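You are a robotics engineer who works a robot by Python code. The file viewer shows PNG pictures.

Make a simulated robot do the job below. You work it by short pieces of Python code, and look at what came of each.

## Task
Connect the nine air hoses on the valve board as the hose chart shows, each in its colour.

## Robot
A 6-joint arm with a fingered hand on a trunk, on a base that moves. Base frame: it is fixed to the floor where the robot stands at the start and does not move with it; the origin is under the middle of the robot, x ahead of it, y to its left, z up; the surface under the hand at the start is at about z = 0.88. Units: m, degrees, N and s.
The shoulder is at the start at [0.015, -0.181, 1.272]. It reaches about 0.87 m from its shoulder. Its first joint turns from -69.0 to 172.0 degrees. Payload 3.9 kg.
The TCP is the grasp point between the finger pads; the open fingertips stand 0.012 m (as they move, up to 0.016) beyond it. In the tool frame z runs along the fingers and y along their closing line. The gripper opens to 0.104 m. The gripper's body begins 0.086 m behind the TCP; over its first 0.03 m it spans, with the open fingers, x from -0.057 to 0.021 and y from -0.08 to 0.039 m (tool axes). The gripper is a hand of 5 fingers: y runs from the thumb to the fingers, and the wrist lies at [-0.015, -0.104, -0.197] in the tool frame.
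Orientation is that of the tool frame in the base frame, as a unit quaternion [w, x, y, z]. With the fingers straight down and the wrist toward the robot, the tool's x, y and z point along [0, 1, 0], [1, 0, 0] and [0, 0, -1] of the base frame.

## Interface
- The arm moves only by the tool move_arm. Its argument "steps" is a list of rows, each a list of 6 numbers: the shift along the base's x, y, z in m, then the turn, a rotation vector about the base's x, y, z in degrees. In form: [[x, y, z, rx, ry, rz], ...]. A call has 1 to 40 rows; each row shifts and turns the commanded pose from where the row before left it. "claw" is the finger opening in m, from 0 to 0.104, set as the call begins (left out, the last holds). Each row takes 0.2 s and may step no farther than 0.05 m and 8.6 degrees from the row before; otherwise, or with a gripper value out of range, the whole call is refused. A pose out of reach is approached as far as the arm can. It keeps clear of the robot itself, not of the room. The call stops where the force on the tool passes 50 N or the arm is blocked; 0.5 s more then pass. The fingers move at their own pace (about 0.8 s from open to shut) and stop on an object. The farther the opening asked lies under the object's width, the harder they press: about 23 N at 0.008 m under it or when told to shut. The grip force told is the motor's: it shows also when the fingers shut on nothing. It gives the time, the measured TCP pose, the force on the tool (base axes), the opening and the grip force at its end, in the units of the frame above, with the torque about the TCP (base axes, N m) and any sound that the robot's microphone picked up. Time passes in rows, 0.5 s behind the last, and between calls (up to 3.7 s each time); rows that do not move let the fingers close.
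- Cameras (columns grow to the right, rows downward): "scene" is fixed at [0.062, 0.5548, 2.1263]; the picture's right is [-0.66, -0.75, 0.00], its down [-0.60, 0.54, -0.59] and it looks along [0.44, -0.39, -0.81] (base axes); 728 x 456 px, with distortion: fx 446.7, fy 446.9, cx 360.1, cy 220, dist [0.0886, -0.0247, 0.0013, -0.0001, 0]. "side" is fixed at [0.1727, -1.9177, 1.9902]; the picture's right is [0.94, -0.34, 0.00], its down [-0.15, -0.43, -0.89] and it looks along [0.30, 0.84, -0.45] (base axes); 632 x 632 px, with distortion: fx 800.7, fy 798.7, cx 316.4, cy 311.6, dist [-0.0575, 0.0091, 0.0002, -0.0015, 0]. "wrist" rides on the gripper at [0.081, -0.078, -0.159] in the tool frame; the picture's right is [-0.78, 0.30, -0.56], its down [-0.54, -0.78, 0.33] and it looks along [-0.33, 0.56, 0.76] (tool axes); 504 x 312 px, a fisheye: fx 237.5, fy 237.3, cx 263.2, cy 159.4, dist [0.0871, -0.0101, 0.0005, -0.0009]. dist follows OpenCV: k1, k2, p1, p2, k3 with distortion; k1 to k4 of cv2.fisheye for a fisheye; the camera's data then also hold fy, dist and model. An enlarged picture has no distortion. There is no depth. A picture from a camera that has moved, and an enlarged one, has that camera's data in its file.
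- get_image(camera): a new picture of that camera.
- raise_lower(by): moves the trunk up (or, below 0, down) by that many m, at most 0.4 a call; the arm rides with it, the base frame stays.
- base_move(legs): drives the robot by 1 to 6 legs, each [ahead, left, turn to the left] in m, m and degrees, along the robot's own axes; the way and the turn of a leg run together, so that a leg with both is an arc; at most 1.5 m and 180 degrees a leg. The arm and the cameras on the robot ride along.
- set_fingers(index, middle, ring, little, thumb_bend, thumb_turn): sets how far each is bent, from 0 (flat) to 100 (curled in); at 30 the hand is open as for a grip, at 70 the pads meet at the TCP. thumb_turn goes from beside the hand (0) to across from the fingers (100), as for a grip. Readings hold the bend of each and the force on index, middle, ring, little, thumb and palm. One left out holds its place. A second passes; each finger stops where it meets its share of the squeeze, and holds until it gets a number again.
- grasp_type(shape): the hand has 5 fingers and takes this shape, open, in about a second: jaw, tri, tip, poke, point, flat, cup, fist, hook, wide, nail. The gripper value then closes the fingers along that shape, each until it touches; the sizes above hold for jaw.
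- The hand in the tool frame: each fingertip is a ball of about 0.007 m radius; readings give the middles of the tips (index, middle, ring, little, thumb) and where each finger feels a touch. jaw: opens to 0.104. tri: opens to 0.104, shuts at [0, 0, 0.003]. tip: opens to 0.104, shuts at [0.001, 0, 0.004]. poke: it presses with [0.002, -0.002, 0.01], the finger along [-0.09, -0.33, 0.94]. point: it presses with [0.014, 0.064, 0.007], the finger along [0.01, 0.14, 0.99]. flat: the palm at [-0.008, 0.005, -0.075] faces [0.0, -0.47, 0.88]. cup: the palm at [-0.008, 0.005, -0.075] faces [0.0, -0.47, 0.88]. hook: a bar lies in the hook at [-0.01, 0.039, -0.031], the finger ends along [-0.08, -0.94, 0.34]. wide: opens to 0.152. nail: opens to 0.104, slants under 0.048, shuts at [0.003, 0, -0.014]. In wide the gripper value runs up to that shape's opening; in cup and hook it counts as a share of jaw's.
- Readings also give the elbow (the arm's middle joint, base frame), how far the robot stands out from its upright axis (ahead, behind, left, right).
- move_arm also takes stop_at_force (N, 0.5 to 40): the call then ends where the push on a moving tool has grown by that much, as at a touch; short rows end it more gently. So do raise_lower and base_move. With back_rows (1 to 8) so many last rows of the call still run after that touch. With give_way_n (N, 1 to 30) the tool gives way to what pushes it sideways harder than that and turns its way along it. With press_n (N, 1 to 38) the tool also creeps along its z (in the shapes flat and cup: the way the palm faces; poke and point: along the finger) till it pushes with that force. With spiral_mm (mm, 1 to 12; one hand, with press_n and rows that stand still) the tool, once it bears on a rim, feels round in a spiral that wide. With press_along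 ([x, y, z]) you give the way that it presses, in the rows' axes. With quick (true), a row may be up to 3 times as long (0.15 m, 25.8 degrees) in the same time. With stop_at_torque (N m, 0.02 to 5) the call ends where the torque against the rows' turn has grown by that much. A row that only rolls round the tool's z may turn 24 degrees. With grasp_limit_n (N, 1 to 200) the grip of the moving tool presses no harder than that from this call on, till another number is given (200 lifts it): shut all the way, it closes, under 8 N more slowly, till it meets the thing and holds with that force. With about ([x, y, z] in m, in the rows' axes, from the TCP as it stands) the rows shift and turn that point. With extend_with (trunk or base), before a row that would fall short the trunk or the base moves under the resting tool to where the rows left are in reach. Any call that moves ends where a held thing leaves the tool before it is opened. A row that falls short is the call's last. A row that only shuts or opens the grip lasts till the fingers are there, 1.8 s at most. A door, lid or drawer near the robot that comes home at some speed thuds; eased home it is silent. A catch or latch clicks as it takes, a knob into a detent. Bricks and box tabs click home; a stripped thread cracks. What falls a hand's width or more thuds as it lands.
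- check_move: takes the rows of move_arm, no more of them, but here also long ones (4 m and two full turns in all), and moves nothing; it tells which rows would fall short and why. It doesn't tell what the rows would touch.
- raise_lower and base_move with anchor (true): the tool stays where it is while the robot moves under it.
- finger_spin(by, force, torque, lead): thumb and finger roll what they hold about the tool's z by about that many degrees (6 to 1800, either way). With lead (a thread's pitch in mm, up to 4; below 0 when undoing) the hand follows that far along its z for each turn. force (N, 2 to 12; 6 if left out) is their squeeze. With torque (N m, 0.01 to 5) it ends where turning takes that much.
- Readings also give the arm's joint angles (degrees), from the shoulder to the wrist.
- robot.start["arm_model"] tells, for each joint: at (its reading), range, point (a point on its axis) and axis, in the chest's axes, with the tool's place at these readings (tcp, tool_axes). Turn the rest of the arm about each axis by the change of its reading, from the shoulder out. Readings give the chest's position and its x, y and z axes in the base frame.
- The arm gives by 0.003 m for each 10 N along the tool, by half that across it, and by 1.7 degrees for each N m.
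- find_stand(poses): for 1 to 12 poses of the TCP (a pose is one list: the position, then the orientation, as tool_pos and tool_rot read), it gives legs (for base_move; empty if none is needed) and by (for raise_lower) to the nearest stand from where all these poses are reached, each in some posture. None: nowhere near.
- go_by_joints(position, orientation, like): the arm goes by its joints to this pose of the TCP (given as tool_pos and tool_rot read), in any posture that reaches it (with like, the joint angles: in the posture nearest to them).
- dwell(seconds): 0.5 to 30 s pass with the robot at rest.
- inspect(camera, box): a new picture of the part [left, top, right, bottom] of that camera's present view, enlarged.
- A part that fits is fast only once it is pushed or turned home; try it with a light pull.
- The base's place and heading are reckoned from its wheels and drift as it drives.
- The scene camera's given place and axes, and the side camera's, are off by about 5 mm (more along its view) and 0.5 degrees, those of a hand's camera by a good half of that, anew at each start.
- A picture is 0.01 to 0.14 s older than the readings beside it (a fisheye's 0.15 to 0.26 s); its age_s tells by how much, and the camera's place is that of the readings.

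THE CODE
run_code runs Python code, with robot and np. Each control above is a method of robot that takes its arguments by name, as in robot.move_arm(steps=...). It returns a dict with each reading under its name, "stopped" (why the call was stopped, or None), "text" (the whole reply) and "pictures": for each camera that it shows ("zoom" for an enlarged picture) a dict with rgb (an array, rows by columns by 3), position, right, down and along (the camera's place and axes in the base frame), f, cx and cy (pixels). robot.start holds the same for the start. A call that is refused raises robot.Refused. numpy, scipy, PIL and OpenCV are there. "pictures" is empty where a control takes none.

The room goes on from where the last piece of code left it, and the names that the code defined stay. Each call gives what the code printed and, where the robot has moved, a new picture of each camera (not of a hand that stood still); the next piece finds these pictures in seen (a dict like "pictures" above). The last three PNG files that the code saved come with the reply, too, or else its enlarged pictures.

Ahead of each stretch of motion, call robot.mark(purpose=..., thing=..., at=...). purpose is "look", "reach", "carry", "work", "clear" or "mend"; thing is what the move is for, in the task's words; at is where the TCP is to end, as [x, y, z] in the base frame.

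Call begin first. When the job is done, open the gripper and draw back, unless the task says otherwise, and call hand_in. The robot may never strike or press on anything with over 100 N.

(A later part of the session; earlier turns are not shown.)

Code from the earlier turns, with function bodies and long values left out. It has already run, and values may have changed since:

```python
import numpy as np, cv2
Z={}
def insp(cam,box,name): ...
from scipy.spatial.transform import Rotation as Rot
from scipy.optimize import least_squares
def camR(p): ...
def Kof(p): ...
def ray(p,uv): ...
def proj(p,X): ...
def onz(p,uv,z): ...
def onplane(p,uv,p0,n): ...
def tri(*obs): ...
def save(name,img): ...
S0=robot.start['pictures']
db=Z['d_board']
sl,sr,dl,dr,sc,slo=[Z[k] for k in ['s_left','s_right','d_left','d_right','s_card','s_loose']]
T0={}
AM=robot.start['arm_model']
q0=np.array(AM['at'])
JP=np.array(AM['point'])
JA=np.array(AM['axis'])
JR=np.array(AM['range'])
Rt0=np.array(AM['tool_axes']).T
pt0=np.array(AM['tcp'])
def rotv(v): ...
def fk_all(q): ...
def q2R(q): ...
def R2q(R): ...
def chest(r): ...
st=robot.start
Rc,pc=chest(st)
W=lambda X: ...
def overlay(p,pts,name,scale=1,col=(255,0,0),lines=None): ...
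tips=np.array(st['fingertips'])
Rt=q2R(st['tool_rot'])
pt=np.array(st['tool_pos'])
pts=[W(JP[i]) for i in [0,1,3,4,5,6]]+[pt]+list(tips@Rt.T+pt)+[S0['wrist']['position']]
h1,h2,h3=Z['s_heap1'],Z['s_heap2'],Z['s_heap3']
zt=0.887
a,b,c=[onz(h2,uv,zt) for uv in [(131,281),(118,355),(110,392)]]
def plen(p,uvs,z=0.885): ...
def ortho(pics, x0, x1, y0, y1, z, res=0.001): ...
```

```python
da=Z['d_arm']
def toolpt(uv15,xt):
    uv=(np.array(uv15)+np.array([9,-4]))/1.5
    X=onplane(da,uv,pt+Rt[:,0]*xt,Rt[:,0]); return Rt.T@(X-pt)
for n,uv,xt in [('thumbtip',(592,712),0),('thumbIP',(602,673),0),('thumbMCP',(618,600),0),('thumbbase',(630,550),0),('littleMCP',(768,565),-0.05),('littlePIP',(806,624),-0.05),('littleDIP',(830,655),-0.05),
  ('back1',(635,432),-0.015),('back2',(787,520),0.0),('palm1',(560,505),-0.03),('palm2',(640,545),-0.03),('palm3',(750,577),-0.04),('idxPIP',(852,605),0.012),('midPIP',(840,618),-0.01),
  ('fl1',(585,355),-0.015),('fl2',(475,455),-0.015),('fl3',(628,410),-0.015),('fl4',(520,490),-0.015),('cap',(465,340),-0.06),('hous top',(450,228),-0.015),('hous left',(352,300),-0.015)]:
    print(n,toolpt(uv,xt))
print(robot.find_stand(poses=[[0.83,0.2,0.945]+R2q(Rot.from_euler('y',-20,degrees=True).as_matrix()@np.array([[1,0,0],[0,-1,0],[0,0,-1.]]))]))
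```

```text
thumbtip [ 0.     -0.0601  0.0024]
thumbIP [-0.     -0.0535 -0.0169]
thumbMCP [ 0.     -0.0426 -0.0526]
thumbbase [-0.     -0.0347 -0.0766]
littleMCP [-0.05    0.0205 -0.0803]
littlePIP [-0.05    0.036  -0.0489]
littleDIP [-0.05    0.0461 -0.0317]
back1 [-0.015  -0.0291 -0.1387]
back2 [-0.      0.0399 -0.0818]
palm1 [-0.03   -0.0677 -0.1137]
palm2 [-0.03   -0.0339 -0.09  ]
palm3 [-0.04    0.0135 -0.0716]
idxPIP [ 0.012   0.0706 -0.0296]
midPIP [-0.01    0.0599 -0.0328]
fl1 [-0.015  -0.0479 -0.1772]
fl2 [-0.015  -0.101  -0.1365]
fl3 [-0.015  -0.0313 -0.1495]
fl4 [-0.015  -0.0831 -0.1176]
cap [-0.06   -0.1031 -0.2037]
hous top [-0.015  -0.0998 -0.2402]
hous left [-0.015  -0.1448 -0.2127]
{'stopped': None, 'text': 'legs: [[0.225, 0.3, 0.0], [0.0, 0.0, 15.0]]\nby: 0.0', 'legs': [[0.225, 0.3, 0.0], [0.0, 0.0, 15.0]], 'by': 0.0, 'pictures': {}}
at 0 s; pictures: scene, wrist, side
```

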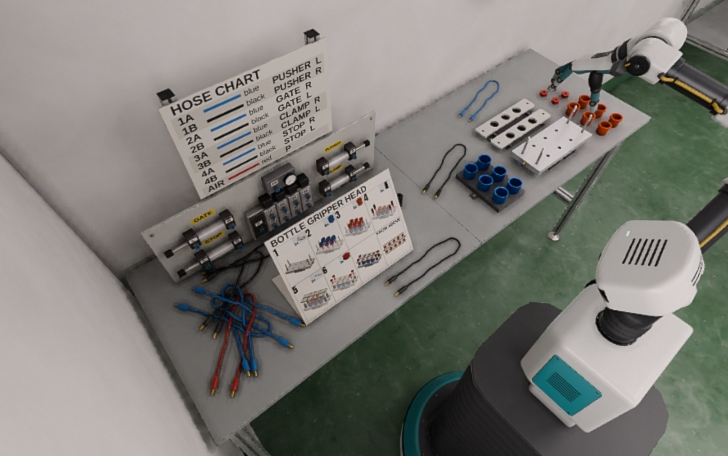

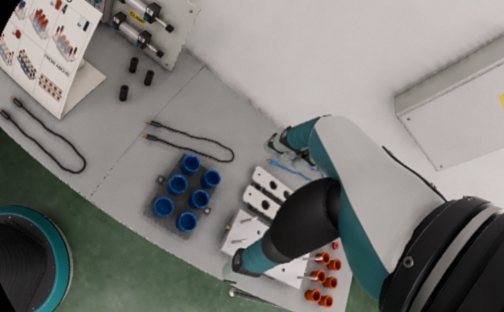

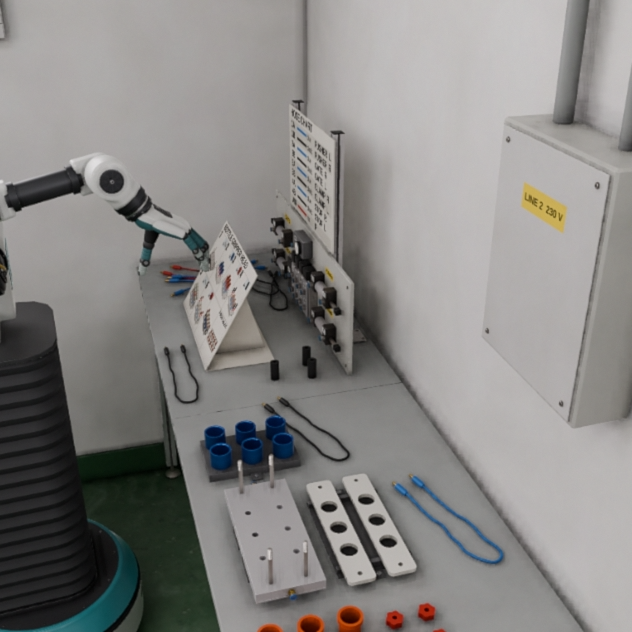

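```python
YAW=np.radians(-3.2)
RB=Rot.from_euler('z',YAW).as_matrix()   # board frame -> base
def toB(X): return np.array(X)@RB
def frB(X): return np.array(X)@RB.T
for k in ['1A','1B','4B','P','AIR','CLAMP L','CLAMP R','PUSHER L','STOP L','STOP R','GATE L','cardTL','cardTR','cardBL','cardBR','boardTL','boardTR']: print(k,toB(T0[k]))
print('chart',[toB(onplane(Z['s_heap1'] and S0['scene'],uv,frB([0.89,0,0]),RB[:,0])) for uv in [(159,108),(325,37),(331,131),(200,197)]])
print('tablecorners',[toB(onz(S0['scene'],uv,0.885)) for uv in [(218,443),(125,275),(650,117)]])
# spheres: (link index, centre in chest frame at q0, radius)
ax7=np.array([0,0.6019,0.7986]); Wc=np.array([-0.015,-0.1045,-0.197])
hand=[]
for s,r in [(0.06,0.036),(0.078,0.033),(0.098,0.026)]: hand.append((Wc+ax7*s,r))
for x in [0.008,-0.017,-0.042]:
    for y,z in [(-0.03,-0.112),(-0.005,-0.1),(0.022,-0.084)]: hand.append((np.array([x,y,z]),0.017))
for y,z,r in [(-0.035,-0.077,0.017),(-0.032,-0.055,0.013),(-0.024,-0.035,0.01),(-0.016,-0.015,0.009)]: hand.append((np.array([0,y,z]),r))
for x in [0.01,-0.01,-0.03,-0.048]:
    for y,z in [(0.035,-0.06),(0.038,-0.04),(0.024,-0.018)]: hand.append((np.array([x,y,z]),0.0095))
hand.append((np.array([0.081,-0.078,-0.159])-0.012*np.array([-0.33,0.56,0.76]),0.021))
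SPH=[(6,Rt0@c+pt0,r) for c,r in hand]
a6=JA[5]/np.linalg.norm(JA[5]); a5=JA[4]/np.linalg.norm(JA[4]); a7=JA[6]/np.linalg.norm(JA[6]); a4=JA[3]/np.linalg.norm(JA[3])
W6=JP[5]; W5=W6-0.0618*a6
SPH+= [(5,W6+a6*0.005,0.047),(5,W6+a7*0.03,0.042),(5,W6-a6*0.02,0.046),(4,W5+a6*0.005,0.045),(4,W5-a6*0.008,0.042),(4,W5-a5*0.035,0.044)]
SPH+= [(4,W5-a5*s,0.035) for s in [0.07,0.1,0.13,0.16,0.19]]+[(3,W5-a5*s,0.048) for s in [0.22,0.26,0.3]]+[(3,JP[3],0.06)]
SPH+= [(1,JP[3]+(JP[1]-JP[3])*t,0.05) for t in [0.25,0.5,0.75]]
SL=np.array([s[0] for s in SPH]); SC=np.array([s[1] for s in SPH]); SR=np.array([s[2] for s in SPH]); NH=len(hand)
CH0=np.array(st['chest position'])-np.array([st['robot x, y, heading'][0],st['robot x, y, heading'][1],0]); RC0=np.array(st['chest axes']).T
def chest_of(b):  # b = x,y,yaw deg,chest z
    Rz=Rot.from_euler('z',b[2],degrees=True).as_matrix()
    return Rz@RC0, np.array([b[0],b[1],0])+Rz@np.array([CH0[0],CH0[1],0])+np.array([0,0,b[3]])
def fk(q,b,sph=False):
    Rc,pc=chest_of(b); F=fk_all(q); R,t=F[6]
    Rt=Rc@R@Rt0; p=Rc@(R@pt0+t)+pc
    if not sph: return Rt,p
    C=np.zeros_like(SC)
    for l in set(SL): C[SL==l]=SC[SL==l]@F[l][0].T+F[l][1]
    return Rt,p,C@Rc.T+pc
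def dbox(P,lo,hi):
    d=np.maximum(np.array(lo)-P,P-np.array(hi)); return np.linalg.norm(np.maximum(d,0),axis=1)+np.minimum(d.max(axis=1),0)
def dprism(P,poly,v0,v1):
    Q=P[:,[0,2]]; poly=np.array(poly); ds=[];ins=np.ones(len(P),bool)
    for a,b in zip(poly,np.roll(poly,-1,0)):
        e=b-a; t=np.clip((Q-a)@e/(e@e),0,1); ds.append(np.linalg.norm(Q-a-t[:,None]*e,axis=1))
        ins&=(e[0]*(Q[:,1]-a[1])-e[1]*(Q[:,0]-a[0]))>=0
    d2=np.min(ds,0)*np.where(ins,-1,1); dv=np.maximum(v0-P[:,1],P[:,1]-v1)
    return np.hypot(np.maximum(d2,0),np.maximum(dv,0))+np.minimum(np.maximum(d2,dv),0)
CARD_DU=0.0
def obst(C,du=None):
    P=toB(C); du=CARD_DU if du is None else du; Pc=P-np.array([du,0,0])
    return {'card':dprism(Pc,[(0.523,0.885),(0.528,0.885),(0.676,1.148),(0.672,1.15)],-0.063,0.355),
     'leg':dprism(Pc,[(0.528,0.885),(0.705,0.885),(0.64,1.08)],0.0,0.29),
     'board':dbox(P,[0.885,-0.187,0.88],[0.93,0.587,1.155]),'chart':dbox(P,[0.885,-0.02,1.15],[0.93,0.43,1.52]),
     'valve':dbox(P,[0.850,0.09,0.9],[0.9,0.33,1.075]),'reg':dbox(P,[0.8387,0.14,1.085],[0.9,0.25,1.145]),
     'cyl':np.min([dbox(P,[0.845,v0,z-0.012],[0.9,v1,z+0.04]) for v0,v1 in [(-0.15,0.06),(0.36,0.57)] for z in (0.944,1.054)],0),
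     'table':dbox(P,[0.425,-1.25,0.84],[1.05,0.69,0.885]),'wall':np.minimum(0.72-P[:,1],1.05-P[:,0])}
def Rins(th,ph):
    # tool orientation with plug along +u; th = lean back, ph = roll about the plug axis
    R=np.array([[1,0,0],[0,-1,0],[0,0,-1.]])
    return RB@Rot.from_euler('x',ph,degrees=True).as_matrix()@Rot.from_euler('y',-th,degrees=True).as_matrix()@R
print(toB(Rins(20,0)[:,2]),toB(Rins(20,20)@Wc))
from scipy.optimize import minimize
act=[0,1,3,4,5,6]
def best_post(port,du=0,n=12,seed=0,back=0.02,fix_th=None):
    rng=np.random.default_rng(seed); res=[]
    p_in=frB(port+np.array([-0.018,0,0]))
    def un(x):
        q=np.zeros(7); q[act]=x[:6]*100; return q,[x[6],x[7],x[8]*100,x[9]],x[10]*100,x[11]*100
    def eq(x):
        q,b,th,ph=un(x); R,p=fk(q,b); return np.r_[p-p_in,Rot.from_matrix(R@Rins(th,ph).T).as_rotvec()*0.2]
    def cl(x):
        q,b,th,ph=un(x); R,p,C=fk(q,b,True); o=obst(C,du); o2=obst(C-back*RB[:,0],du)
        return np.r_[np.min(list(o.values()),0)-SR,np.minimum(o2['card'],o2['leg'])-SR]-x[12]
    bnds=[(JR[i][0]/100+0.05,JR[i][1]/100-0.05) for i in act]+[(-0.1,0.23),(-0.3,0.4),(-0.4,0.9),(0.9,1.35),(-0.1,0.7) if fix_th is None else (fix_th/100,fix_th/100),(-1,1),(-0.2,0.2)]
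    for k in range(n):
        x0=np.array([rng.uniform(*b) for b in bnds]); x0[6:10]=[0.2,0.3,0,1.3]; x0[10]=0.2 if fix_th is None else fix_th/100; x0[11]=0.2; x0[12]=-0.05
        r=least_squares(lambda y:eq(np.r_[y,x0[6:]]),x0[:6],bounds=np.array(bnds[:6]).T,max_nfev=40); x0[:6]=r.x
        r=minimize(lambda x:-x[12],x0,method='SLSQP',bounds=bnds,constraints=[{'type':'eq','fun':eq},{'type':'ineq','fun':cl}],options={'maxiter':60})
        if np.abs(eq(r.x)).max()<1e-3: res.append((cl(r.x).min()+r.x[12],un(r.x)))
    return sorted(res,key=lambda t:-t[0])
import time; t=time.time()
for c,(q,b,th,ph) in best_post(toB(T0['3B']),n=6): print(round(c,4),q.round(0),np.round(b,2),round(th),round(ph))
print(time.time()-t)
```

```text
1A [0.8387 0.2538 0.9949]
1B [0.839  0.2547 0.9446]
4B [0.8393 0.1223 0.9443]
P [0.8392 0.3001 0.9696]
AIR [0.838  0.2208 1.1044]
CLAMP L [0.8388 0.0401 0.9441]
CLAMP R [ 0.8386 -0.0696  0.9438]
PUSHER L [0.8387 0.0408 1.054 ]
STOP L [0.8393 0.4896 0.9449]
STOP R [0.8393 0.3797 0.9448]
GATE L [0.8388 0.49   1.0547]
cardTL [0.6738 0.355  1.1503]
cardTR [ 0.673  -0.0636  1.147 ]
cardBL [0.5252 0.357  0.8888]
cardBR [ 0.5252 -0.0638  0.8884]
boardTL [0.885  0.5873 1.1566]
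boardTR [ 0.8852 -0.1876  1.1537]
chart [array([0.89  , 0.4192, 1.4856]), array([ 0.89  , -0.0127,  1.4851]), array([ 0.89  , -0.0103,  1.1778]), array([0.89  , 0.4211, 1.1884])]
tablecorners [array([0.423 , 0.6945, 0.885 ]), array([1.025 , 0.6957, 0.885 ]), array([ 0.4199, -1.2192,  0.885 ])]
[ 0.342  -0.     -0.9397] [-0.0815  0.0366  0.2049]
-0.0285 [ 40. -12.   0.  61. -29. -87. 107.] [ 0.2   0.3  -0.39  1.33] 20 21
-0.0285 [ 40. -12.   0.  61. -29. -87. 107.] [ 0.2   0.3  -0.39  1.33] 20 21
-0.0285 [ 40. -12.   0.  61. -29. -87. 107.] [ 0.2   0.3  -0.39  1.33] 20 21
-0.0285 [ 40. -12.   0.  61. -29. -87. 107.] [ 0.2   0.3  -0.39  1.33] 20 21
-0.0398 [-48. 139.   0.  91. 111. -18. 157.] [ 0.13  0.4  18.04  1.19] 32 42
6.241795301437378
at 0 s; pictures: none, as the robot has not moved
```

```python
HC=np.array([h[0] for h in hand]+[Wc]); HR=np.array([h[1] for h in hand]+[0.046])
def handcl(port,th,ph,du=0,back=0.02,grip=0.018):
    R=Rins(th,ph); p=frB(port-np.array([grip,0,0])); C=HC@R.T+p
    o=obst(C,du); o2=obst(C-back*RB[:,0],du); o['card']=np.minimum(o['card'],o2['card']); o['leg']=np.minimum(o['leg'],o2['leg'])
    return {k:(v-HR).min() for k,v in o.items()}
for nm in ['1B','3B','CLAMP L','3A']:
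    print(nm)
    for th in [5,10,15,20,25,30]:
        row=[]
        for ph in [-20,0,15,30,45,60,90]:
            o=handcl(toB(T0[nm]),th,ph); row.append('%5.0f/%3.0f'%(1000*min(o['card'],o['leg']),1000*min(v for k,v in o.items() if k not in('card','leg'))))
        print(th,' '.join(row))
```

```text
1B
5    60/-30    47/-27    48/-27    49/-28    47/-30    47/-27    39/-27
10    58/-30    31/-11    31/-11    31/-23    30/-34    32/-22    33/-11
15    55/-26    16/  4    14/  4    14/-19    14/-31    17/-18    27/ -5
20    46/-19     4/ 16    -2/ 16    -2/-17    -2/-26     3/-16    20/ -6
25    38/ -3    -6/ 18   -16/ 18   -18/ -8   -17/ -9    -8/ -8     5/  2
30    29/ 13   -14/ 20   -25/ 20   -29/  8   -27/  7   -19/  8    -9/ 12
3B
5    60/-27    47/-27    48/-30    49/-28    47/-27    47/-27    39/-27
10    49/-11    31/-20    30/-25    31/-23    30/-11    32/-11    33/-11
15    37/ -7    16/-20    14/-21    14/-19    14/  4    17/ -5    27/ -8
20    26/ -3     3/-20    -2/-19    -2/-17    -2/ 16     3/ -4    21/ -8
25    17/  8    -6/ -9   -16/ -9   -18/ -8   -17/ 18    -8/  4     5/  1
30     5/ 20   -14/  7   -25/  7   -29/  8   -27/ 20   -19/ 18    -9/ 12
CLAMP L
5    60/-27    47/-27    47/-27    48/-27    47/-27    48/-27    39/-27
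10    49/-21    31/-11    30/-11    31/-11    30/-11    33/-11    36/-11
15    37/-24    16/ -6    13/  5    14/  5    13/  5    17/ -5    31/ -8
20    26/-25     4/ -6    -3/ 11    -2/ 11    -3/ 11     3/ -4    27/ -8
25    12/ -9    -6/ -2   -16/ 13   -18/ 13   -17/ 13    -8/  4    21/  1
30    -5/  7   -14/ 11   -25/ 15   -29/ 15   -27/ 15   -19/ 15    14/ 12
3A
5    47/-26    55/-26    61/-26    61/-26    61/-26    53/-26    54/-31
10    30/-11    39/-11    48/-11    48/-11    48/-11    36/-11    44/-36
15    15/  5    22/  5    34/  5    35/  5    33/  5    20/  5    29/-35
20     1/ 17     5/ 16    18/ 17    23/ 17    18/ 17     5/ 17    16/-19
25    -8/ 19   -13/ 19     3/ 19     9/ 19     4/ 19   -10/ 19     2/ -2
30   -17/ 20   -30/ 20   -12/ 20    -4/ 20    -8/ 20   -23/ 20   -11/ 14
at 0 s; pictures: none, as the robot has not moved
```

```python
s0=S0['scene']
for uv in [(523,303),(548,303),(475,352),(468,372),(480,395),(655,385),(668,415),(662,438)]: print(uv,onz(s0,uv,1.0))
print('base ring',onz(s0,(403,430),0.2),onz(s0,(440,378),0.2))
print('leg',onz(S0['side'],(172,472),0.0), toB(onz(S0['side'],(172,472),0.0)), 'right leg',toB(onz(s0,(553,238),0)))
def ik(Rd,pd,b,qs,iters=40):
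    Rc,pc=chest_of(b); Rl=Rc.T@Rd; pl=Rc.T@(pd-pc); q=np.array(qs,float)
    for it in range(iters):
        F=fk_all(q); R,t=F[6]; p=R@pt0+t; Rr=R@Rt0
        e=np.r_[pl-p,Rot.from_matrix(Rl@Rr.T).as_rotvec()*0.25]
        if np.linalg.norm(e)<1e-4: return q,True
        J=np.zeros((6,6))
        for k,i in enumerate(act):
            Ri,ti=F[i]; a=Ri@JA[i]; o=Ri@JP[i]+ti; J[:3,k]=np.cross(a,p-o); J[3:,k]=a*0.25
        dq=np.linalg.solve(J.T@J+1e-4*np.eye(6),J.T@e); m=np.abs(dq).max()
        if m>0.4: dq*=0.4/m
        q[act]+=np.degrees(dq); q=np.clip(q,JR[:,0],JR[:,1])
    return q,False
def ik_all(Rd,pd,b,n=25,seed=0):
    rng=np.random.default_rng(seed); out=[]
    for k in range(n):
        q,ok=ik(Rd,pd,b,rng.uniform(JR[:,0],JR[:,1]))
        if ok and not any(np.abs(q-o).max()<2 for o in out): out.append(q)
    return out
def Rpick(yaw,th,ph=0):
    return Rot.from_euler('z',yaw,degrees=True).as_matrix()@RB.T@Rins(th,ph)
def jm(q): return np.minimum(q-JR[:,0],JR[:,1]-q)[act].min()
def clear(q,b,du=None,skip=()):
    R,p,C=fk(q,b,True); o=obst(C,du); o={k:(v-SR).min() for k,v in o.items() if k not in skip}; k=min(o,key=o.get); return round(o[k],3),k
for b in [[0.2,0.3,0,1.33],[0.2,0.3,35,1.33],[0.2,0.3,35,1.15]]:
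    print('stand',b)
    for nm,R,p in [('STOP L',Rins(30,10),T0['STOP L']-0.018*RB[:,0]),('3B',Rins(30,10),T0['3B']-0.018*RB[:,0]),('CLAMP R',Rins(30,10),T0['CLAMP R']-0.018*RB[:,0]),('blk1',Rpick(87,30),np.array([0.487,0.035,0.895])),('blue180',Rpick(180,30),np.array([0.55,0.45,0.895]))]:
        for q in ik_all(R,p,b): print('  ',nm,q.round(0),round(jm(q)),clear(q,b,skip=('table',)),'elbow',fk(q,b,True)[2][-4].round(2))
```

```text
(523, 303) [ 0.1728 -0.1348  1.    ]
(548, 303) [ 0.1294 -0.185   1.    ]
(475, 352) [0.171  0.0678 1.    ]
(468, 372) [0.1505 0.1197 1.    ]
(480, 395) [0.0973 0.1399 1.    ]
(655, 385) [-0.1549 -0.1922  1.    ]
(668, 415) [-0.2053 -0.1502  1.    ]
(662, 438) [-0.2192 -0.0938  1.    ]
base ring [0.2376 0.1739 0.2   ] [ 0.2741 -0.0821  0.2   ]
leg [0.4842 0.649  0.    ] [0.4473 0.675  0.    ] right leg [ 0.4691 -1.1772  0.    ]
stand [0.2, 0.3, 0, 1.33]
   3B [ 35. -15.   0.  63. -46. -78. 114.] 8 (np.float64(-0.037), 'card') elbow [0.42 0.21 1.08]
   3B [ 33.  -4.   0.  79. 147.  87. -79.] 17 (np.float64(-0.046), 'card') elbow [0.42 0.14 1.07]
   CLAMP R [ 34.  12.   0.  66. -18. -74. 103.] 35 (np.float64(-0.029), 'card') elbow [0.42 0.05 1.07]
   blk1 [-46.  56.   0. 128.  33. -23.  49.] 16 (np.float64(0.001), 'card') elbow [ 0.1  -0.15  1.18]
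   blue180 [  26.  -21.    0.   60. -156.  104.  115.] 2 (np.float64(-0.033), 'card') elbow [0.37 0.24 1.06]
stand [0.2, 0.3, 35, 1.33]
   STOP L [ 43.  -1.   0.  64. 140. 102. -49.] 13 (np.float64(0.015), 'cyl') elbow [0.51 0.31 1.1 ]
   STOP L [ 45. -10.   0.  45. -45. -93. 147.] 13 (np.float64(0.015), 'cyl') elbow [0.49 0.35 1.12]
   3B [ -63.  131.    0.  110.   54.  -54. -143.] 3 (np.float64(-0.042), 'card') elbow [0.63 0.08 1.4 ]
   3B [ -65.  142.    0.   88. -100.   43.   13.] 1 (np.float64(-0.009), 'card') elbow [0.64 0.14 1.41]
   3B [   7.   29.    0.   98.  -10. -101.  136.] 14 (np.float64(-0.034), 'card') elbow [0.45 0.07 1.04]
   blue180 [  10.    2.    0.  105.   50. -105.  -28.] 10 (np.float64(-0.016), 'card') elbow [0.39 0.2  1.01]
   blue180 [  11.   13.    0.   84. -120.   93.  137.] 22 (np.float64(-0.034), 'card') elbow [0.43 0.15 1.02]
stand [0.2, 0.3, 35, 1.15]
   STOP L [  55.  -11.    0.   60.  -49. -112.  130.] 3 (np.float64(0.015), 'cyl') elbow [0.51 0.38 0.99]
   3B [ -25.  117.    0.  123.   66.  -80. -170.] 2 (np.float64(-0.042), 'card') elbow [ 0.56 -0.03  1.27]
   3B [-28. 128.   0. 100. -98.  68.  -9.] 19 (np.float64(-0.008), 'card') elbow [0.57 0.02 1.31]
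   blue180 [  24.   17.    0.  102. -111.  109.  163.] 6 (np.float64(-0.06), 'leg') elbow [0.5  0.17 0.87]
at 0 s; pictures: none, as the robot has not moved
```

```python
U=lambda v:np.array(v,float)/np.linalg.norm(v)
a1,a2=U(JA[0]),U(JA[1]); SH=JP[1].copy()
# exact intersection points
def closest(p1,d1,p2,d2):
    A=np.c_[d1,-d2]; s=np.linalg.lstsq(A,p2-p1,rcond=None)[0]; return p1+d1*s[0],np.linalg.norm(p1+d1*s[0]-p2-d2*s[1])
SH,e1=closest(JP[1],a2,JP[0],a1); W5,e2=closest(JP[4],a5,JP[5],a6); print(e1,e2,SH,W5,a5@a6,a6@a7)
def rodr(a,th,v):
    th=np.asarray(th)[...,None]; v=np.asarray(v); return v*np.cos(th)+np.cross(a,v)*np.sin(th)+a*(v@a)[...,None]*(1-np.cos(th))
def ang(a,u,v):
    u=u-a*(u@a)[...,None]; v=v-a*(v@a)[...,None]; return np.arctan2(np.cross(u,v)@a,(u*v).sum(-1))
def wrapd(x): return (x+180)%360-180
def ikc(Rd,pd,b,margin=0,N=121):
    Rc,pc=chest_of(b); Rl=Rc.T@Rd; pl=Rc.T@(pd-pc); G=Rl@Rt0.T; g=pl-G@pt0
    q7=np.linspace(JR[6,0]-3,JR[6,1]+3,N); d7=np.radians(q7-q0[6])
    w=(rodr(a7,-d7,W5-JP[6])+JP[6])@G.T+g; ax=rodr(a7,-d7,a6)@G.T
    u=W5-JP[3]; v=SH-JP[3]; up=u-a4*(u@a4); vp=v-a4*(v@a4); dl=((w-SH)**2).sum(1)-((u-v)@a4)**2
    c=(up@up+vp@vp-dl)/(2*np.linalg.norm(up)*np.linalg.norm(vp)); th0=ang(a4,u,v); sols=[]
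    with np.errstate(invalid='ignore'):
      for s4 in (-1,1):
        d4=th0+s4*np.arccos(c); q4=wrapd(q0[3]+np.degrees(d4))
        if not np.any((q4>JR[3,0]-3)&(q4<JR[3,1]+3)): continue
        x=rodr(a4,d4,u)+JP[3]-SH; y=w-SH; k=a1@a2
        al=(k*(x@a2)-y@a1)/(k*k-1); be=(k*(y@a1)-x@a2)/(k*k-1); n=np.cross(a1,a2)
        ga=np.sqrt(((x*x).sum(1)-al**2-be**2-2*al*be*k)/(n@n))
        for s in (-1,1):
            z=al[:,None]*a1+be[:,None]*a2+s*ga[:,None]*n
            d2=ang(a2,x,z); d1=ang(a1,z,y)
            f5=rodr(a1,d1,rodr(a2,d2,rodr(a4,d4,a5))); f=(f5*ax).sum(1)-a5@a6
            for i in np.where(f[:-1]*f[1:]<0)[0]:
                q=q0.copy(); q[0]=q0[0]+np.degrees(d1[i]); q[0]=(q[0]+128)%360-128; q[1]=(q0[1]+np.degrees(d2[i])+118)%360-118; q[3]=q4[i]; q[6]=q7[i]
                if np.any(q[[0,1,3]]<JR[[0,1,3],0]-8) or np.any(q[[0,1,3]]>JR[[0,1,3],1]+8): continue
                R4=rotv(a1*d1[i])@rotv(a2*d2[i])@rotv(a4*d4[i]); d5=ang(a5,a6,R4.T@ax[i]); R5=R4@rotv(a5*d5)
                d6=ang(a6,a7,R5.T@G@a7); q[4]=wrapd(q0[4]+np.degrees(d5)); q[5]=wrapd(q0[5]+np.degrees(d6))
                if jm(q)<margin-8: continue
                q,ok=ik(Rd,pd,b,q,6)
                if ok and jm(q)>=margin: sols.append(q)
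    return sols
t=time.time()
print(ikc(Rt,pt,[0,0,0,1.2714]))
print(ikc(Rins(30,10),T0['3B']-0.018*RB[:,0],[0.2,0.3,35,1.33]),time.time()-t)
def fam(q): return ('U' if q[1]>75 else 'D')+('-' if q[5]<0 else '+')
import itertools
ports=['STOP L','STOP R','1B','4B','CLAMP L','CLAMP R']
res=[]
for bx,by,bh,bz in itertools.product([0.15,0.22],[0.1,0.2,0.3,0.37],[0,20,40,60,80],[1.15,1.25,1.35]):
    b=[bx,by,bh,bz]; fs={}
    for nm in ports:
        for ph in (-15,10,35):
            for q in ikc(Rins(30,ph),T0[nm]-0.018*RB[:,0],b,4): fs.setdefault(fam(q),set()).add(nm)
    for f,s in fs.items(): res.append((len(s),f,b,[n for n in ports if n not in s]))
res.sort(key=lambda r:-r[0])
for f in ['U-','U+','D-','D+']:
    for r in [r for r in res if r[1]==f][:10]: print(r)
print(time.time()-t)
```

```text
6.433369900270307e-05 6.727840751128064e-05 [ 0.0401 -0.1765  0.0017] [ 0.3056 -0.4146  0.2929] 3.1597700319468645e-05 -7.039909586092835e-06
[array([ 16.3945, 129.1899,   0.    ,  97.7917, 126.5599, -63.3361,   6.7796]), array([ 13.449 , 120.331 ,   0.    ,  77.0644, -55.2511,  72.1764, 168.3387])]
[array([ -62.7515,  131.4459,    0.    ,  110.1921,   53.8153,  -54.1689, -142.8223]), array([-64.6967, 141.6766,   0.    ,  87.7506, -99.9003,  43.0561,  12.9663]), array([   6.608 ,   28.828 ,    0.    ,   98.16  ,   -9.6074, -101.1591,  136.401 ])] 0.014723777770996094
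(3, 'U-', [0.15, 0.1, 40, 1.25], ['STOP L', 'STOP R', '1B'])
(3, 'U-', [0.15, 0.1, 60, 1.25], ['STOP L', 'STOP R', 'CLAMP R'])
(3, 'U-', [0.15, 0.1, 80, 1.25], ['4B', 'CLAMP L', 'CLAMP R'])
(3, 'U-', [0.15, 0.2, 40, 1.25], ['STOP L', 'STOP R', 'CLAMP R'])
(3, 'U-', [0.15, 0.3, 60, 1.25], ['4B', 'CLAMP L', 'CLAMP R'])
(3, 'U-', [0.15, 0.37, 20, 1.15], ['STOP L', 'STOP R', '1B'])
(3, 'U-', [0.15, 0.37, 20, 1.25], ['STOP L', 'STOP R', '1B'])
(3, 'U-', [0.22, 0.1, 40, 1.25], ['STOP L', 'STOP R', '1B'])
(3, 'U-', [0.22, 0.1, 80, 1.25], ['4B', 'CLAMP L', 'CLAMP R'])
(3, 'U-', [0.22, 0.2, 40, 1.25], ['STOP L', 'STOP R', 'CLAMP R'])
(4, 'U+', [0.22, 0.37, 20, 1.15], ['STOP L', 'STOP R'])
(3, 'U+', [0.15, 0.1, 40, 1.15], ['STOP L', 'STOP R', '1B'])
(3, 'U+', [0.15, 0.1, 40, 1.25], ['STOP L', 'STOP R', '1B'])
(3, 'U+', [0.15, 0.1, 60, 1.25], ['STOP L', 'STOP R', 'CLAMP R'])
(3, 'U+', [0.15, 0.1, 80, 1.15], ['4B', 'CLAMP L', 'CLAMP R'])
(3, 'U+', [0.15, 0.1, 80, 1.25], ['4B', 'CLAMP L', 'CLAMP R'])
(3, 'U+', [0.15, 0.2, 40, 1.15], ['STOP L', 'STOP R', 'CLAMP R'])
(3, 'U+', [0.15, 0.2, 40, 1.25], ['STOP L', 'STOP R', '1B'])
(3, 'U+', [0.15, 0.2, 60, 1.25], ['STOP L', 'CLAMP L', 'CLAMP R'])
(3, 'U+', [0.15, 0.3, 20, 1.15], ['STOP L', 'STOP R', '1B'])
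(6, 'D-', [0.15, 0.2, 40, 1.25], [])
(6, 'D-', [0.15, 0.2, 40, 1.35], [])
(6, 'D-', [0.15, 0.3, 20, 1.15], [])
(6, 'D-', [0.15, 0.3, 20, 1.25], [])
(6, 'D-', [0.15, 0.3, 20, 1.35], [])
(6, 'D-', [0.15, 0.3, 40, 1.35], [])
(6, 'D-', [0.15, 0.37, 20, 1.15], [])
(6, 'D-', [0.15, 0.37, 20, 1.25], [])
(6, 'D-', [0.15, 0.37, 20, 1.35], [])
(6, 'D-', [0.15, 0.37, 40, 1.35], [])
(6, 'D+', [0.15, 0.3, 20, 1.15], [])
(6, 'D+', [0.15, 0.37, 0, 1.25], [])
(6, 'D+', [0.15, 0.37, 20, 1.15], [])
(6, 'D+', [0.15, 0.37, 20, 1.25], [])
(6, 'D+', [0.15, 0.37, 20, 1.35], [])
(6, 'D+', [0.22, 0.2, 20, 1.25], [])
(6, 'D+', [0.22, 0.2, 20, 1.35], [])
(6, 'D+', [0.22, 0.3, 20, 1.35], [])
(6, 'D+', [0.22, 0.37, 20, 1.35], [])
(5, 'D+', [0.15, 0.1, 20, 1.15], ['STOP L'])
6.559505462646484
at 0 s; pictures: none, as the robot has not moved
```

```python
insp('side',[240,330,560,632],'d_rt')
insp('side',[175,290,295,410],'d_cardbase')
insp('scene',[360,40,660,230],'s_rt')
```

```text
d_rt 1.95 times; it has an f, cx and cy of its own (632, 632, 3) 1559.1 149.7 -9.4
d_cardbase 5.24 times; it has an f, cx and cy of its own (632, 632, 3) 4196.7 743.1 113.7
s_rt 2.41 times; it has an f, cx and cy of its own (453, 728, 3) 1078.4 13.5 429.1
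at 0 s; pictures: 022_zoom.png, 023_zoom.png, 024_zoom.png
```

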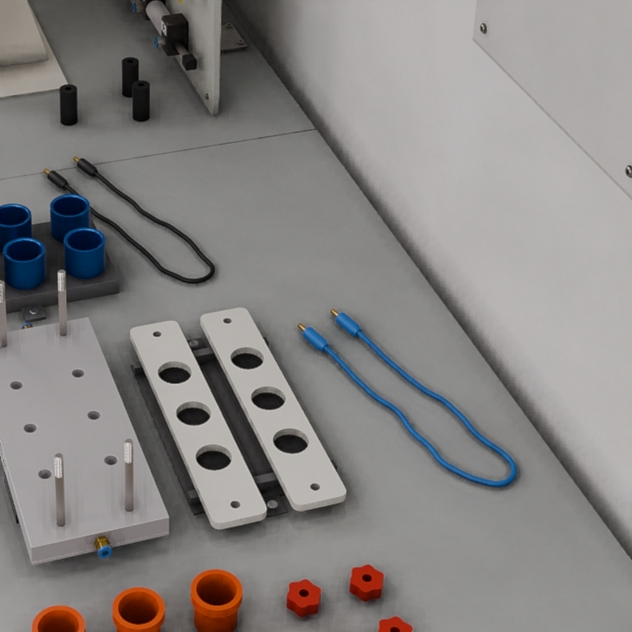

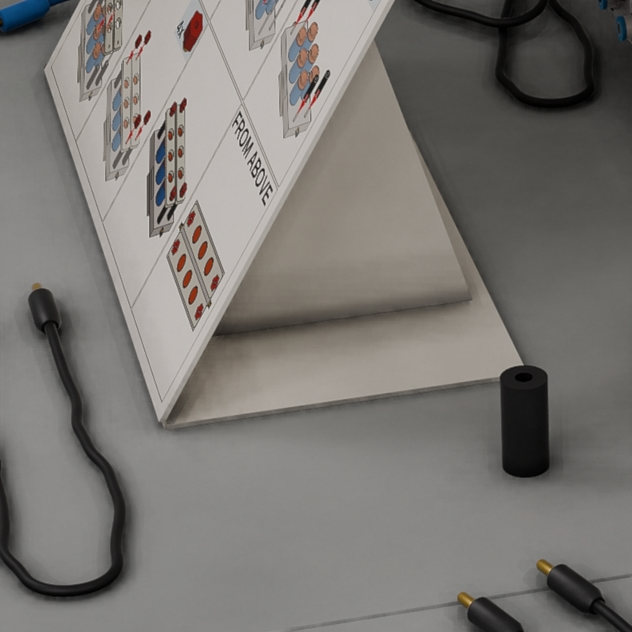

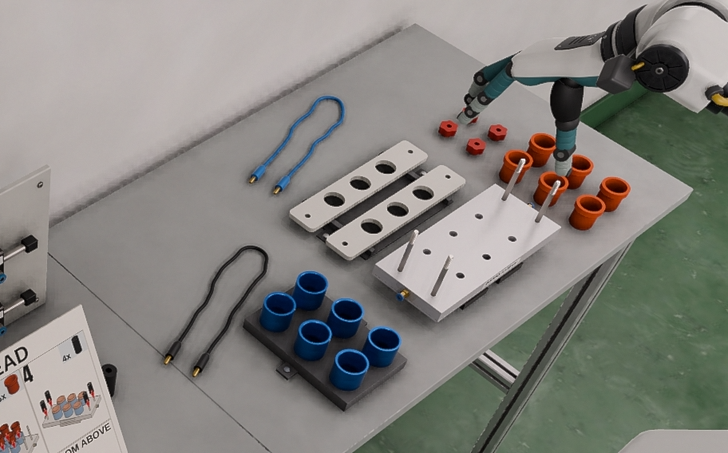

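```python
drt,dcb,srt=Z['d_rt'],Z['d_cardbase'],Z['s_rt']
for n,a,b in [('blue tip1',(332,157),(333,311)),('blue tip2',(363,170),(300,326)),('blk2 U',(343,241),(203,280)),('plate corner',(383,195),(231,308)),('seam back',(78,212),(315,130))]:
    X,e=tri((slo,a),(drt,b)); print(n,toB(X),e)
print('base rear',toB(onz(dcb,(530,376),0.888)),toB(onz(dcb,(165,424),0.888)),'wedge',toB(onz(dcb,(471,299),0.888)),toB(onz(dcb,(215,334),0.888)))
X=onz(dcb,(471,299),0.888); print('wedge upper',toB(onplane(dcb,(374,42),X,RB[:,1])))
for uv in [(343,545),(445,540),(429,505)]: print('spacer',toB(onz(db,uv,0.886)))
print('box',[toB(onplane(S0['side'],uv,frB([0.92,0,0]),RB[:,0])) for uv in [(483,340),(572,428),(505,120),(610,172)]],[toB(onplane(S0['wrist'],uv,frB([0.92,0,0]),RB[:,0])) for uv in [(398,117),(445,168)]])
print(toB(tri((S0['side'],(483,340)),(S0['wrist'],(398,117)))[0]),toB(tri((S0['side'],(572,428)),(S0['wrist'],(445,168)))[0]))
slope=U([-0.148,0,-0.262]); nrm=np.array([-slope[2],0,slope[0]])
Rcard=RB@np.c_[np.cross(nrm,slope),nrm,slope]; print(Rcard)
pcard=frB(np.array([0.6734,0.146,1.149])+slope*0.04); print(pcard)
for b in [[0,0,0,1.27],[0,0.29,0,1.27],[0,0.29,0,1.15],[0,0.2,15,1.2],[0.0,0.1,25,1.2],[0.1,0.2,15,1.2]]:
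    print(b,[q.round(0) for q in ikc(Rcard,pcard,b)])
```

```text
blue tip1 [ 0.8768 -0.6315  0.892 ] 0.010167915520308156
blue tip2 [ 0.8327 -0.6452  0.892 ] 0.010711308257312835
blk2 U [ 0.7583 -0.5323  0.8879] 0.011226449175231126
plate corner [ 0.7673 -0.6125  0.9094] 0.01504786545706488
seam back [ 0.9934 -0.2884  0.9048] 0.012255159054921399
base rear [ 0.7044 -0.0765  0.888 ] [ 0.5155 -0.0706  0.888 ] wedge [0.6936 0.0112 0.888 ] [0.5559 0.0128 0.888 ]
wedge upper [0.6472 0.0112 1.047 ]
spacer [ 0.6817 -0.1577  0.886 ]
spacer [ 0.7779 -0.1766  0.886 ]
spacer [ 0.7811 -0.1088  0.886 ]
box [array([ 0.92  , -0.7892,  1.2986]), array([ 0.92  , -1.078 ,  1.3017]), array([ 0.92  , -0.7862,  1.6937]), array([ 0.92  , -1.0654,  1.6911])] [array([ 0.92  , -0.7842,  1.3039]), array([ 0.92  , -1.0631,  1.3334])]
[ 0.9221 -0.7873  1.3002] [ 0.9235 -1.0802  1.3181]
[[ 0.0558  0.8693 -0.4911]
 [ 0.9984 -0.0486  0.0275]
 [ 0.     -0.4918 -0.8707]]
[0.6609 0.1093 1.1142]
[0, 0, 0, 1.27] []
[0, 0.29, 0, 1.27] []
[0, 0.29, 0, 1.15] []
[0, 0.2, 15, 1.2] [array([  86.,    3.,    0.,   37.,   -2., -115.,   14.])]
[0.0, 0.1, 25, 1.2] []
[0.1, 0.2, 15, 1.2] []
at 0 s; pictures: none, as the robot has not moved
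```

```python
res=[]
for bx,by,bh,bz in itertools.product([0.0,0.05,0.1,0.15,0.2],[0.0,0.1,0.2,0.3],[0,15,30,45,60],[1.15,1.27,1.35]):
    b=[bx,by,bh,bz]
    for q in ikc(Rcard,pcard,b,3):
        R,p,C=fk(q,b,True); o=obst(C); cl=min((v-SR)[NH:].min() for v in o.values())
        sh=chest_of(b)[0]@SH+chest_of(b)[1]
        res.append((fam(q),round(jm(q)),round(cl,3),b,q.round(0),round(pcard[0]-bx,2),C[-4].round(2)))
for f in ['U-','U+','D-','D+']:
    rr=sorted([r for r in res if r[0]==f and r[2]>0.02],key=lambda r:-r[1]); print(f,len(rr))
    for r in rr[:5]+sorted(rr,key=lambda r:(r[3][0],-r[1]))[:6]: print(r)
```

```text
U- 43
('U-', 31, np.float64(0.116), [0.05, 0.0, 60, 1.35], array([-23., 116.,   0., 105., 100., -59.,  84.]), np.float64(0.61), array([ 0.51, -0.15,  1.47]))
('U-', 29, np.float64(0.116), [0.05, 0.2, 45, 1.27], array([  3., 100.,   0., 106.,  93., -86.,  64.]), np.float64(0.61), array([ 0.44, -0.13,  1.33]))
('U-', 29, np.float64(0.116), [0.1, 0.3, 30, 1.35], array([-22., 118.,   0., 110., 101., -55.,  58.]), np.float64(0.56), array([ 0.43, -0.06,  1.48]))
('U-', 28, np.float64(0.116), [0.0, 0.2, 45, 1.35], array([-29., 119.,   0.,  92., 111., -55.,  54.]), np.float64(0.66), array([ 0.42, -0.05,  1.47]))
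('U-', 28, np.float64(0.116), [0.1, 0.0, 60, 1.27], array([ -3., 111.,   0., 116., 100., -77.,  90.]), np.float64(0.56), array([ 0.55, -0.2 ,  1.39]))
('U-', 28, np.float64(0.116), [0.0, 0.2, 45, 1.35], array([-29., 119.,   0.,  92., 111., -55.,  54.]), np.float64(0.66), array([ 0.42, -0.05,  1.47]))
('U-', 26, np.float64(0.116), [0.0, 0.2, 45, 1.27], array([-19., 121.,   0.,  91., 115., -65.,  51.]), np.float64(0.66), array([ 0.4 , -0.05,  1.42]))
('U-', 26, np.float64(0.116), [0.0, 0.3, 45, 1.15], array([  2., 115.,   0.,  79., 110., -89.,  38.]), np.float64(0.66), array([ 0.37, -0.01,  1.29]))
('U-', 22, np.float64(0.116), [0.0, 0.0, 60, 1.35], array([-34., 125.,   0.,  91., 116., -52.,  69.]), np.float64(0.66), array([ 0.46, -0.09,  1.49]))
('U-', 22, np.float64(0.116), [0.0, 0.1, 60, 1.15], array([  8., 113.,   0.,  89., 106., -93.,  61.]), np.float64(0.66), array([ 0.43, -0.11,  1.28]))
('U-', 20, np.float64(0.116), [0.0, 0.0, 60, 1.27], array([-24., 127.,   0.,  89., 120., -62.,  66.]), np.float64(0.66), array([ 0.45, -0.11,  1.44]))
U+ 76
('U+', 41, np.float64(0.115), [0.15, 0.0, 60, 1.35], array([ -12.,  105.,    0.,  103.,  -87.,   72., -101.]), np.float64(0.51), array([ 0.61, -0.19,  1.42]))
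('U+', 37, np.float64(0.116), [0.1, 0.0, 60, 1.35], array([ -19.,  110.,    0.,   93.,  -79.,   66., -111.]), np.float64(0.56), array([ 0.57, -0.17,  1.45]))
('U+', 35, np.float64(0.116), [0.1, 0.0, 60, 1.27], array([  -9.,  112.,    0.,   92.,  -75.,   77., -114.]), np.float64(0.56), array([ 0.55, -0.19,  1.39]))
('U+', 34, np.float64(0.116), [0.05, 0.2, 45, 1.35], array([ -15.,  102.,    0.,   82.,  -81.,   70., -138.]), np.float64(0.61), array([ 0.45, -0.11,  1.41]))
('U+', 34, np.float64(0.116), [0.15, 0.3, 30, 1.35], array([  -7.,   97.,    0.,   98.,  -89.,   76., -138.]), np.float64(0.51), array([ 0.45, -0.11,  1.38]))
('U+', 28, np.float64(0.116), [0.0, 0.0, 60, 1.35], array([ -37.,  119.,    0.,   69.,  -55.,   58., -135.]), np.float64(0.66), array([ 0.48, -0.11,  1.46]))
('U+', 26, np.float64(0.116), [0.0, 0.0, 60, 1.27], array([ -27.,  121.,    0.,   67.,  -57.,   69., -135.]), np.float64(0.66), array([ 0.46, -0.12,  1.41]))
('U+', 21, np.float64(0.116), [0.0, 0.2, 45, 1.27], array([ -23.,  116.,    0.,   67.,  -61.,   70., -151.]), np.float64(0.66), array([ 0.41, -0.06,  1.39]))
('U+', 21, np.float64(0.116), [0.0, 0.2, 45, 1.35], array([ -33.,  115.,    0.,   69.,  -59.,   60., -151.]), np.float64(0.66), array([ 0.42, -0.06,  1.45]))
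('U+', 20, np.float64(0.116), [0.0, 0.1, 60, 1.15], array([   2.,  112.,    0.,   63.,  -75.,   95., -142.]), np.float64(0.66), array([ 0.44, -0.1 ,  1.28]))
('U+', 19, np.float64(0.116), [0.0, 0.0, 60, 1.15], array([ -21.,  128.,    0.,   58.,  -51.,   83., -141.]), np.float64(0.66), array([ 0.44, -0.11,  1.33]))
D- 12
('D-', 16, np.float64(0.116), [0.0, 0.1, 15, 1.35], array([ 73.,  -6.,   0.,  34.,  -5., -99.,  23.]), np.float64(0.66), array([0.36, 0.05, 1.28]))
('D-', 10, np.float64(0.116), [0.0, 0.0, 30, 1.35], array([  68.,    1.,    0.,   44.,   -4., -105.,   31.]), np.float64(0.66), array([0.38, 0.01, 1.25]))
('D-', 10, np.float64(0.116), [0.0, 0.1, 15, 1.27], array([  82.,   -6.,    0.,   31.,   -4., -105.,   23.]), np.float64(0.66), array([0.37, 0.05, 1.25]))
('D-', 9, np.float64(0.116), [0.0, 0.2, 15, 1.35], array([  67.,    4.,    0.,   48.,   -1., -106.,   15.]), np.float64(0.66), array([0.37, 0.09, 1.24]))
('D-', 9, np.float64(0.116), [0.05, 0.2, 0, 1.35], array([  66.,  -14.,    0.,   47.,   -8., -106.,   13.]), np.float64(0.61), array([0.37, 0.1 , 1.24]))
('D-', 16, np.float64(0.116), [0.0, 0.1, 15, 1.35], array([ 73.,  -6.,   0.,  34.,  -5., -99.,  23.]), np.float64(0.66), array([0.36, 0.05, 1.28]))
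('D-', 10, np.float64(0.116), [0.0, 0.0, 30, 1.35], array([  68.,    1.,    0.,   44.,   -4., -105.,   31.]), np.float64(0.66), array([0.38, 0.01, 1.25]))
('D-', 10, np.float64(0.116), [0.0, 0.1, 15, 1.27], array([  82.,   -6.,    0.,   31.,   -4., -105.,   23.]), np.float64(0.66), array([0.37, 0.05, 1.25]))
('D-', 9, np.float64(0.116), [0.0, 0.2, 15, 1.35], array([  67.,    4.,    0.,   48.,   -1., -106.,   15.]), np.float64(0.66), array([0.37, 0.09, 1.24]))
('D-', 8, np.float64(0.116), [0.0, 0.3, 15, 1.35], array([  65.,   14.,    0.,   50.,    6., -107.,    8.]), np.float64(0.66), array([0.37, 0.13, 1.24]))
('D-', 4, np.float64(0.116), [0.0, 0.0, 30, 1.27], array([  77.,    1.,    0.,   42.,   -4., -111.,   30.]), np.float64(0.66), array([0.39, 0.01, 1.22]))
D+ 8
('D+', 11, np.float64(0.116), [0.0, 0.2, 45, 1.35], array([  31.,   66.,    0.,   70., -126.,  104., -153.]), np.float64(0.66), array([ 0.42, -0.06,  1.25]))
('D+', 11, np.float64(0.09), [0.1, 0.0, 60, 1.35], array([  17.,   73.,    0.,   94., -114.,  104., -115.]), np.float64(0.56), array([ 0.56, -0.18,  1.26]))
('D+', 9, np.float64(0.116), [0.1, 0.3, 30, 1.35], array([  25.,   66.,    0.,   87., -120.,  106., -151.]), np.float64(0.56), array([ 0.43, -0.07,  1.24]))
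('D+', 8, np.float64(0.09), [0.05, 0.0, 60, 1.35], array([  26.,   67.,    0.,   82., -123.,  107., -126.]), np.float64(0.61), array([ 0.52, -0.16,  1.24]))
('D+', 7, np.float64(0.109), [0.0, 0.0, 60, 1.35], array([  36.,   62.,    0.,   70., -133.,  108., -138.]), np.float64(0.66), array([ 0.47, -0.12,  1.24]))
('D+', 11, np.float64(0.116), [0.0, 0.2, 45, 1.35], array([  31.,   66.,    0.,   70., -126.,  104., -153.]), np.float64(0.66), array([ 0.42, -0.06,  1.25]))
('D+', 7, np.float64(0.109), [0.0, 0.0, 60, 1.35], array([  36.,   62.,    0.,   70., -133.,  108., -138.]), np.float64(0.66), array([ 0.47, -0.12,  1.24]))
('D+', 3, np.float64(0.116), [0.0, 0.2, 30, 1.35], array([  54.,   38.,    0.,   62., -157.,  112., -167.]), np.float64(0.66), array([ 0.4 , -0.01,  1.22]))
('D+', 8, np.float64(0.09), [0.05, 0.0, 60, 1.35], array([  26.,   67.,    0.,   82., -123.,  107., -126.]), np.float64(0.61), array([ 0.52, -0.16,  1.24]))
('D+', 5, np.float64(0.116), [0.05, 0.3, 30, 1.35], array([  37.,   56.,    0.,   74., -134.,  110., -162.]), np.float64(0.61), array([ 0.41, -0.02,  1.22]))
('D+', 11, np.float64(0.09), [0.1, 0.0, 60, 1.35], array([  17.,   73.,    0.,   94., -114.,  104., -115.]), np.float64(0.56), array([ 0.56, -0.18,  1.26]))
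at 0 s; pictures: none, as the robot has not moved
```

```python
cur=robot.start; LOG=[]
KEYS=['time_s','tool_pos','tool_rot','wrist_force','torque','finger_gap','grip_force','joint angles']
def upd(r,show=True):
    global cur
    cur=r; LOG.append({k:v for k,v in r.items() if k!='pictures'})
    if show:
        ex=[l for l in r['text'].split('\n') if l.split(':')[0] not in ('time_s','tool_pos','tool_rot','wrist_force','torque','finger_gap','grip_force','shape','bend','finger forces','fingertips','joint angles','elbow','trunk travel left (down, up)','robot x, y, heading','stands out','chest position','chest axes')]
        print('t',r['time_s'],'p',r['tool_pos'],'F',r['wrist_force'],'T',r['torque'],'gap',r['finger_gap'],'grip',r['grip_force'],'q',r['joint angles'],'| stop:',r['stopped'],ex)
    return r
def P(): return np.array(cur['tool_pos'],float)
def RR(): return q2R(cur['tool_rot'])
def Bs(): 
    x,y,h=cur['robot x, y, heading']; return [x,y,h,cur['chest position'][2]]
def Q(): return np.array(cur['joint angles'],float)
from scipy.spatial.transform import Slerp
def path_poses(wps,p0=None,R0=None,v=0.04,w=7.5,blend=0.04,ease=True):
    """wps: list of (p,R). Returns evenly timed poses on a corner-rounded path."""
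    p0=P() if p0 is None else p0; R0=RR() if R0 is None else R0
    ps=[np.array(p0,float)];Rs=[R0]
    for p,R in wps: ps.append(ps[-1] if p is None else np.array(p,float)); Rs.append(Rs[-1] if R is None else R)
    L=[max(np.linalg.norm(b-a)/v,np.degrees(Rot.from_matrix(B@A.T).magnitude())/w,1e-6) for a,b,A,B in zip(ps,ps[1:],Rs,Rs[1:])]
    S=np.r_[0,np.cumsum(L)]; sl_=Slerp(S,Rot.from_matrix(np.array(Rs))); ps=np.array(ps)
    def at(s):
        h=min(blend/v,s,S[-1]-s); ss=np.clip(s+np.linspace(-h,h,7),0,S[-1])
        return np.mean([np.interp(ss,S,ps[:,k]) for k in range(3)],axis=1), sl_(ss).mean().as_matrix()
    n=max(1,int(np.ceil(S[-1]-1e-6)))
    if ease and n>=2:
        n+=1; wts=np.ones(n); wts[0]=wts[-1]=0.5
    else: wts=np.ones(n)
    return [at(min(s,S[-1])) for s in np.cumsum(wts)/wts.sum()*S[-1]]
def to_rows(poses,p0=None,R0=None):
    p=P() if p0 is None else p0; R=RR() if R0 is None else R0; rows=[]
    for p1,R1 in poses:
        rows.append([float(x) for x in np.r_[p1-p,np.degrees(Rot.from_matrix(R1@R.T).as_rotvec())]]); p,R=p1,R1
    return rows
def sim(poses,q=None,b=None,skip=(),verbose=True,obstf=None):
    q=Q() if q is None else np.array(q,float); b=Bs() if b is None else b; worst={};mj=999;ok_all=True;dmax=0
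    for i,(p,R) in enumerate(poses):
        q1,ok=ik(R,p,b,q); 
        if i: dmax=max(dmax,np.abs(q1-q).max())
        q=q1
        if not ok:
            if verbose and ok_all: print('  IK fails at row',i,q.round(0))
            ok_all=False
        mj=min(mj,jm(q)); C=fk(q,b,True)[2]
        for k,v in (obstf or obst)(C).items():
            if k in skip: continue
            d=(v-SR).min()
            if d<worst.get(k,(9,))[0]: worst[k]=(round(float(d),3),i,int((v-SR).argmin()))
    if verbose: print('  sim',len(poses),'rows ok',ok_all,'margin',round(mj),'maxstep',round(dmax),'q',q.round(0),{k:v for k,v in worst.items() if v[0]<0.06})
    return ok_all,mj,worst,q,dmax
def go(wps,v=0.04,w=7.5,blend=0.04,dry=False,ease=True,show=True,**kw):
    poses=path_poses(wps,v=v,w=w,blend=blend,ease=ease); rows=to_rows(poses)
    if dry:
        sim(poses); print('  ',robot.check_move(steps=rows[:40])['text']); return
    while rows:
        r=upd(robot.move_arm(steps=rows[:40],**kw),show); rows=rows[40:]
        if r['stopped']: break
    return r
VIEWS=[]
def snap(cam='wrist'):
    p=robot.get_image(camera=cam)['pictures'][cam]; p['tool']=(RR(),P()); p['base']=Bs(); VIEWS.append(p); return p
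robot.mark(purpose='reach',thing='tent card that stands before the valve board',at=[float(x) for x in pcard])
r=upd(robot.base_move(legs=[[0.02,0.0,60]]))
print(r['text'])
```

```text
t 3.2 p [0.6246, 0.1035, 1.3613] F [-0.3, -0.5, 0.3] T [0.03, 0.02, -0.02] gap 0.1034 grip 0.0 q [15.7, 130.9, 0.0, 98.3, 127.8, -62.3, 7.1] | stop: None []
time_s: 3.2
tool_pos: [0.6246, 0.1035, 1.3613]
tool_rot: [0.0, 0.269, 0.963, 0.001]
wrist_force: [-0.3, -0.5, 0.3]
torque: [0.03, 0.02, -0.02]
finger_gap: 0.1034
grip_force: 0.0
shape: jaw
bend: [30.0, 30.0, 30.0, 30.0, 30.0, 97.0]
finger forces: [0.1, 0.0, 0.0, 0.1, 0.0, 0.0]
fingertips: [[0.006, 0.0581, 0.0026], [-0.0102, 0.0594, 0.0039], [-0.0276, 0.059, 0.0003], [-0.0427, 0.0569, -0.0195], [0.0007, -0.0595, 0.0023]]
joint angles: [15.7, 130.9, 0.0, 98.3, 127.8, -62.3, 7.1]
elbow: [0.3797, -0.2221, 1.4911]
trunk travel left (down, up): [-0.375, 0.082]
robot x, y, heading: [0.0167, 0.0097, 58.8]
stands out: [0.472, 0.304, 0.284, 0.535]
chest position: [0.0056, -0.0151, 1.2703]
chest axes: [[0.5171, 0.8557, -0.0186], [-0.8558, 0.5173, 0.0038], [0.0129, 0.014, 0.9998]]
at 3 s; pictures: scene, wrist, side
```

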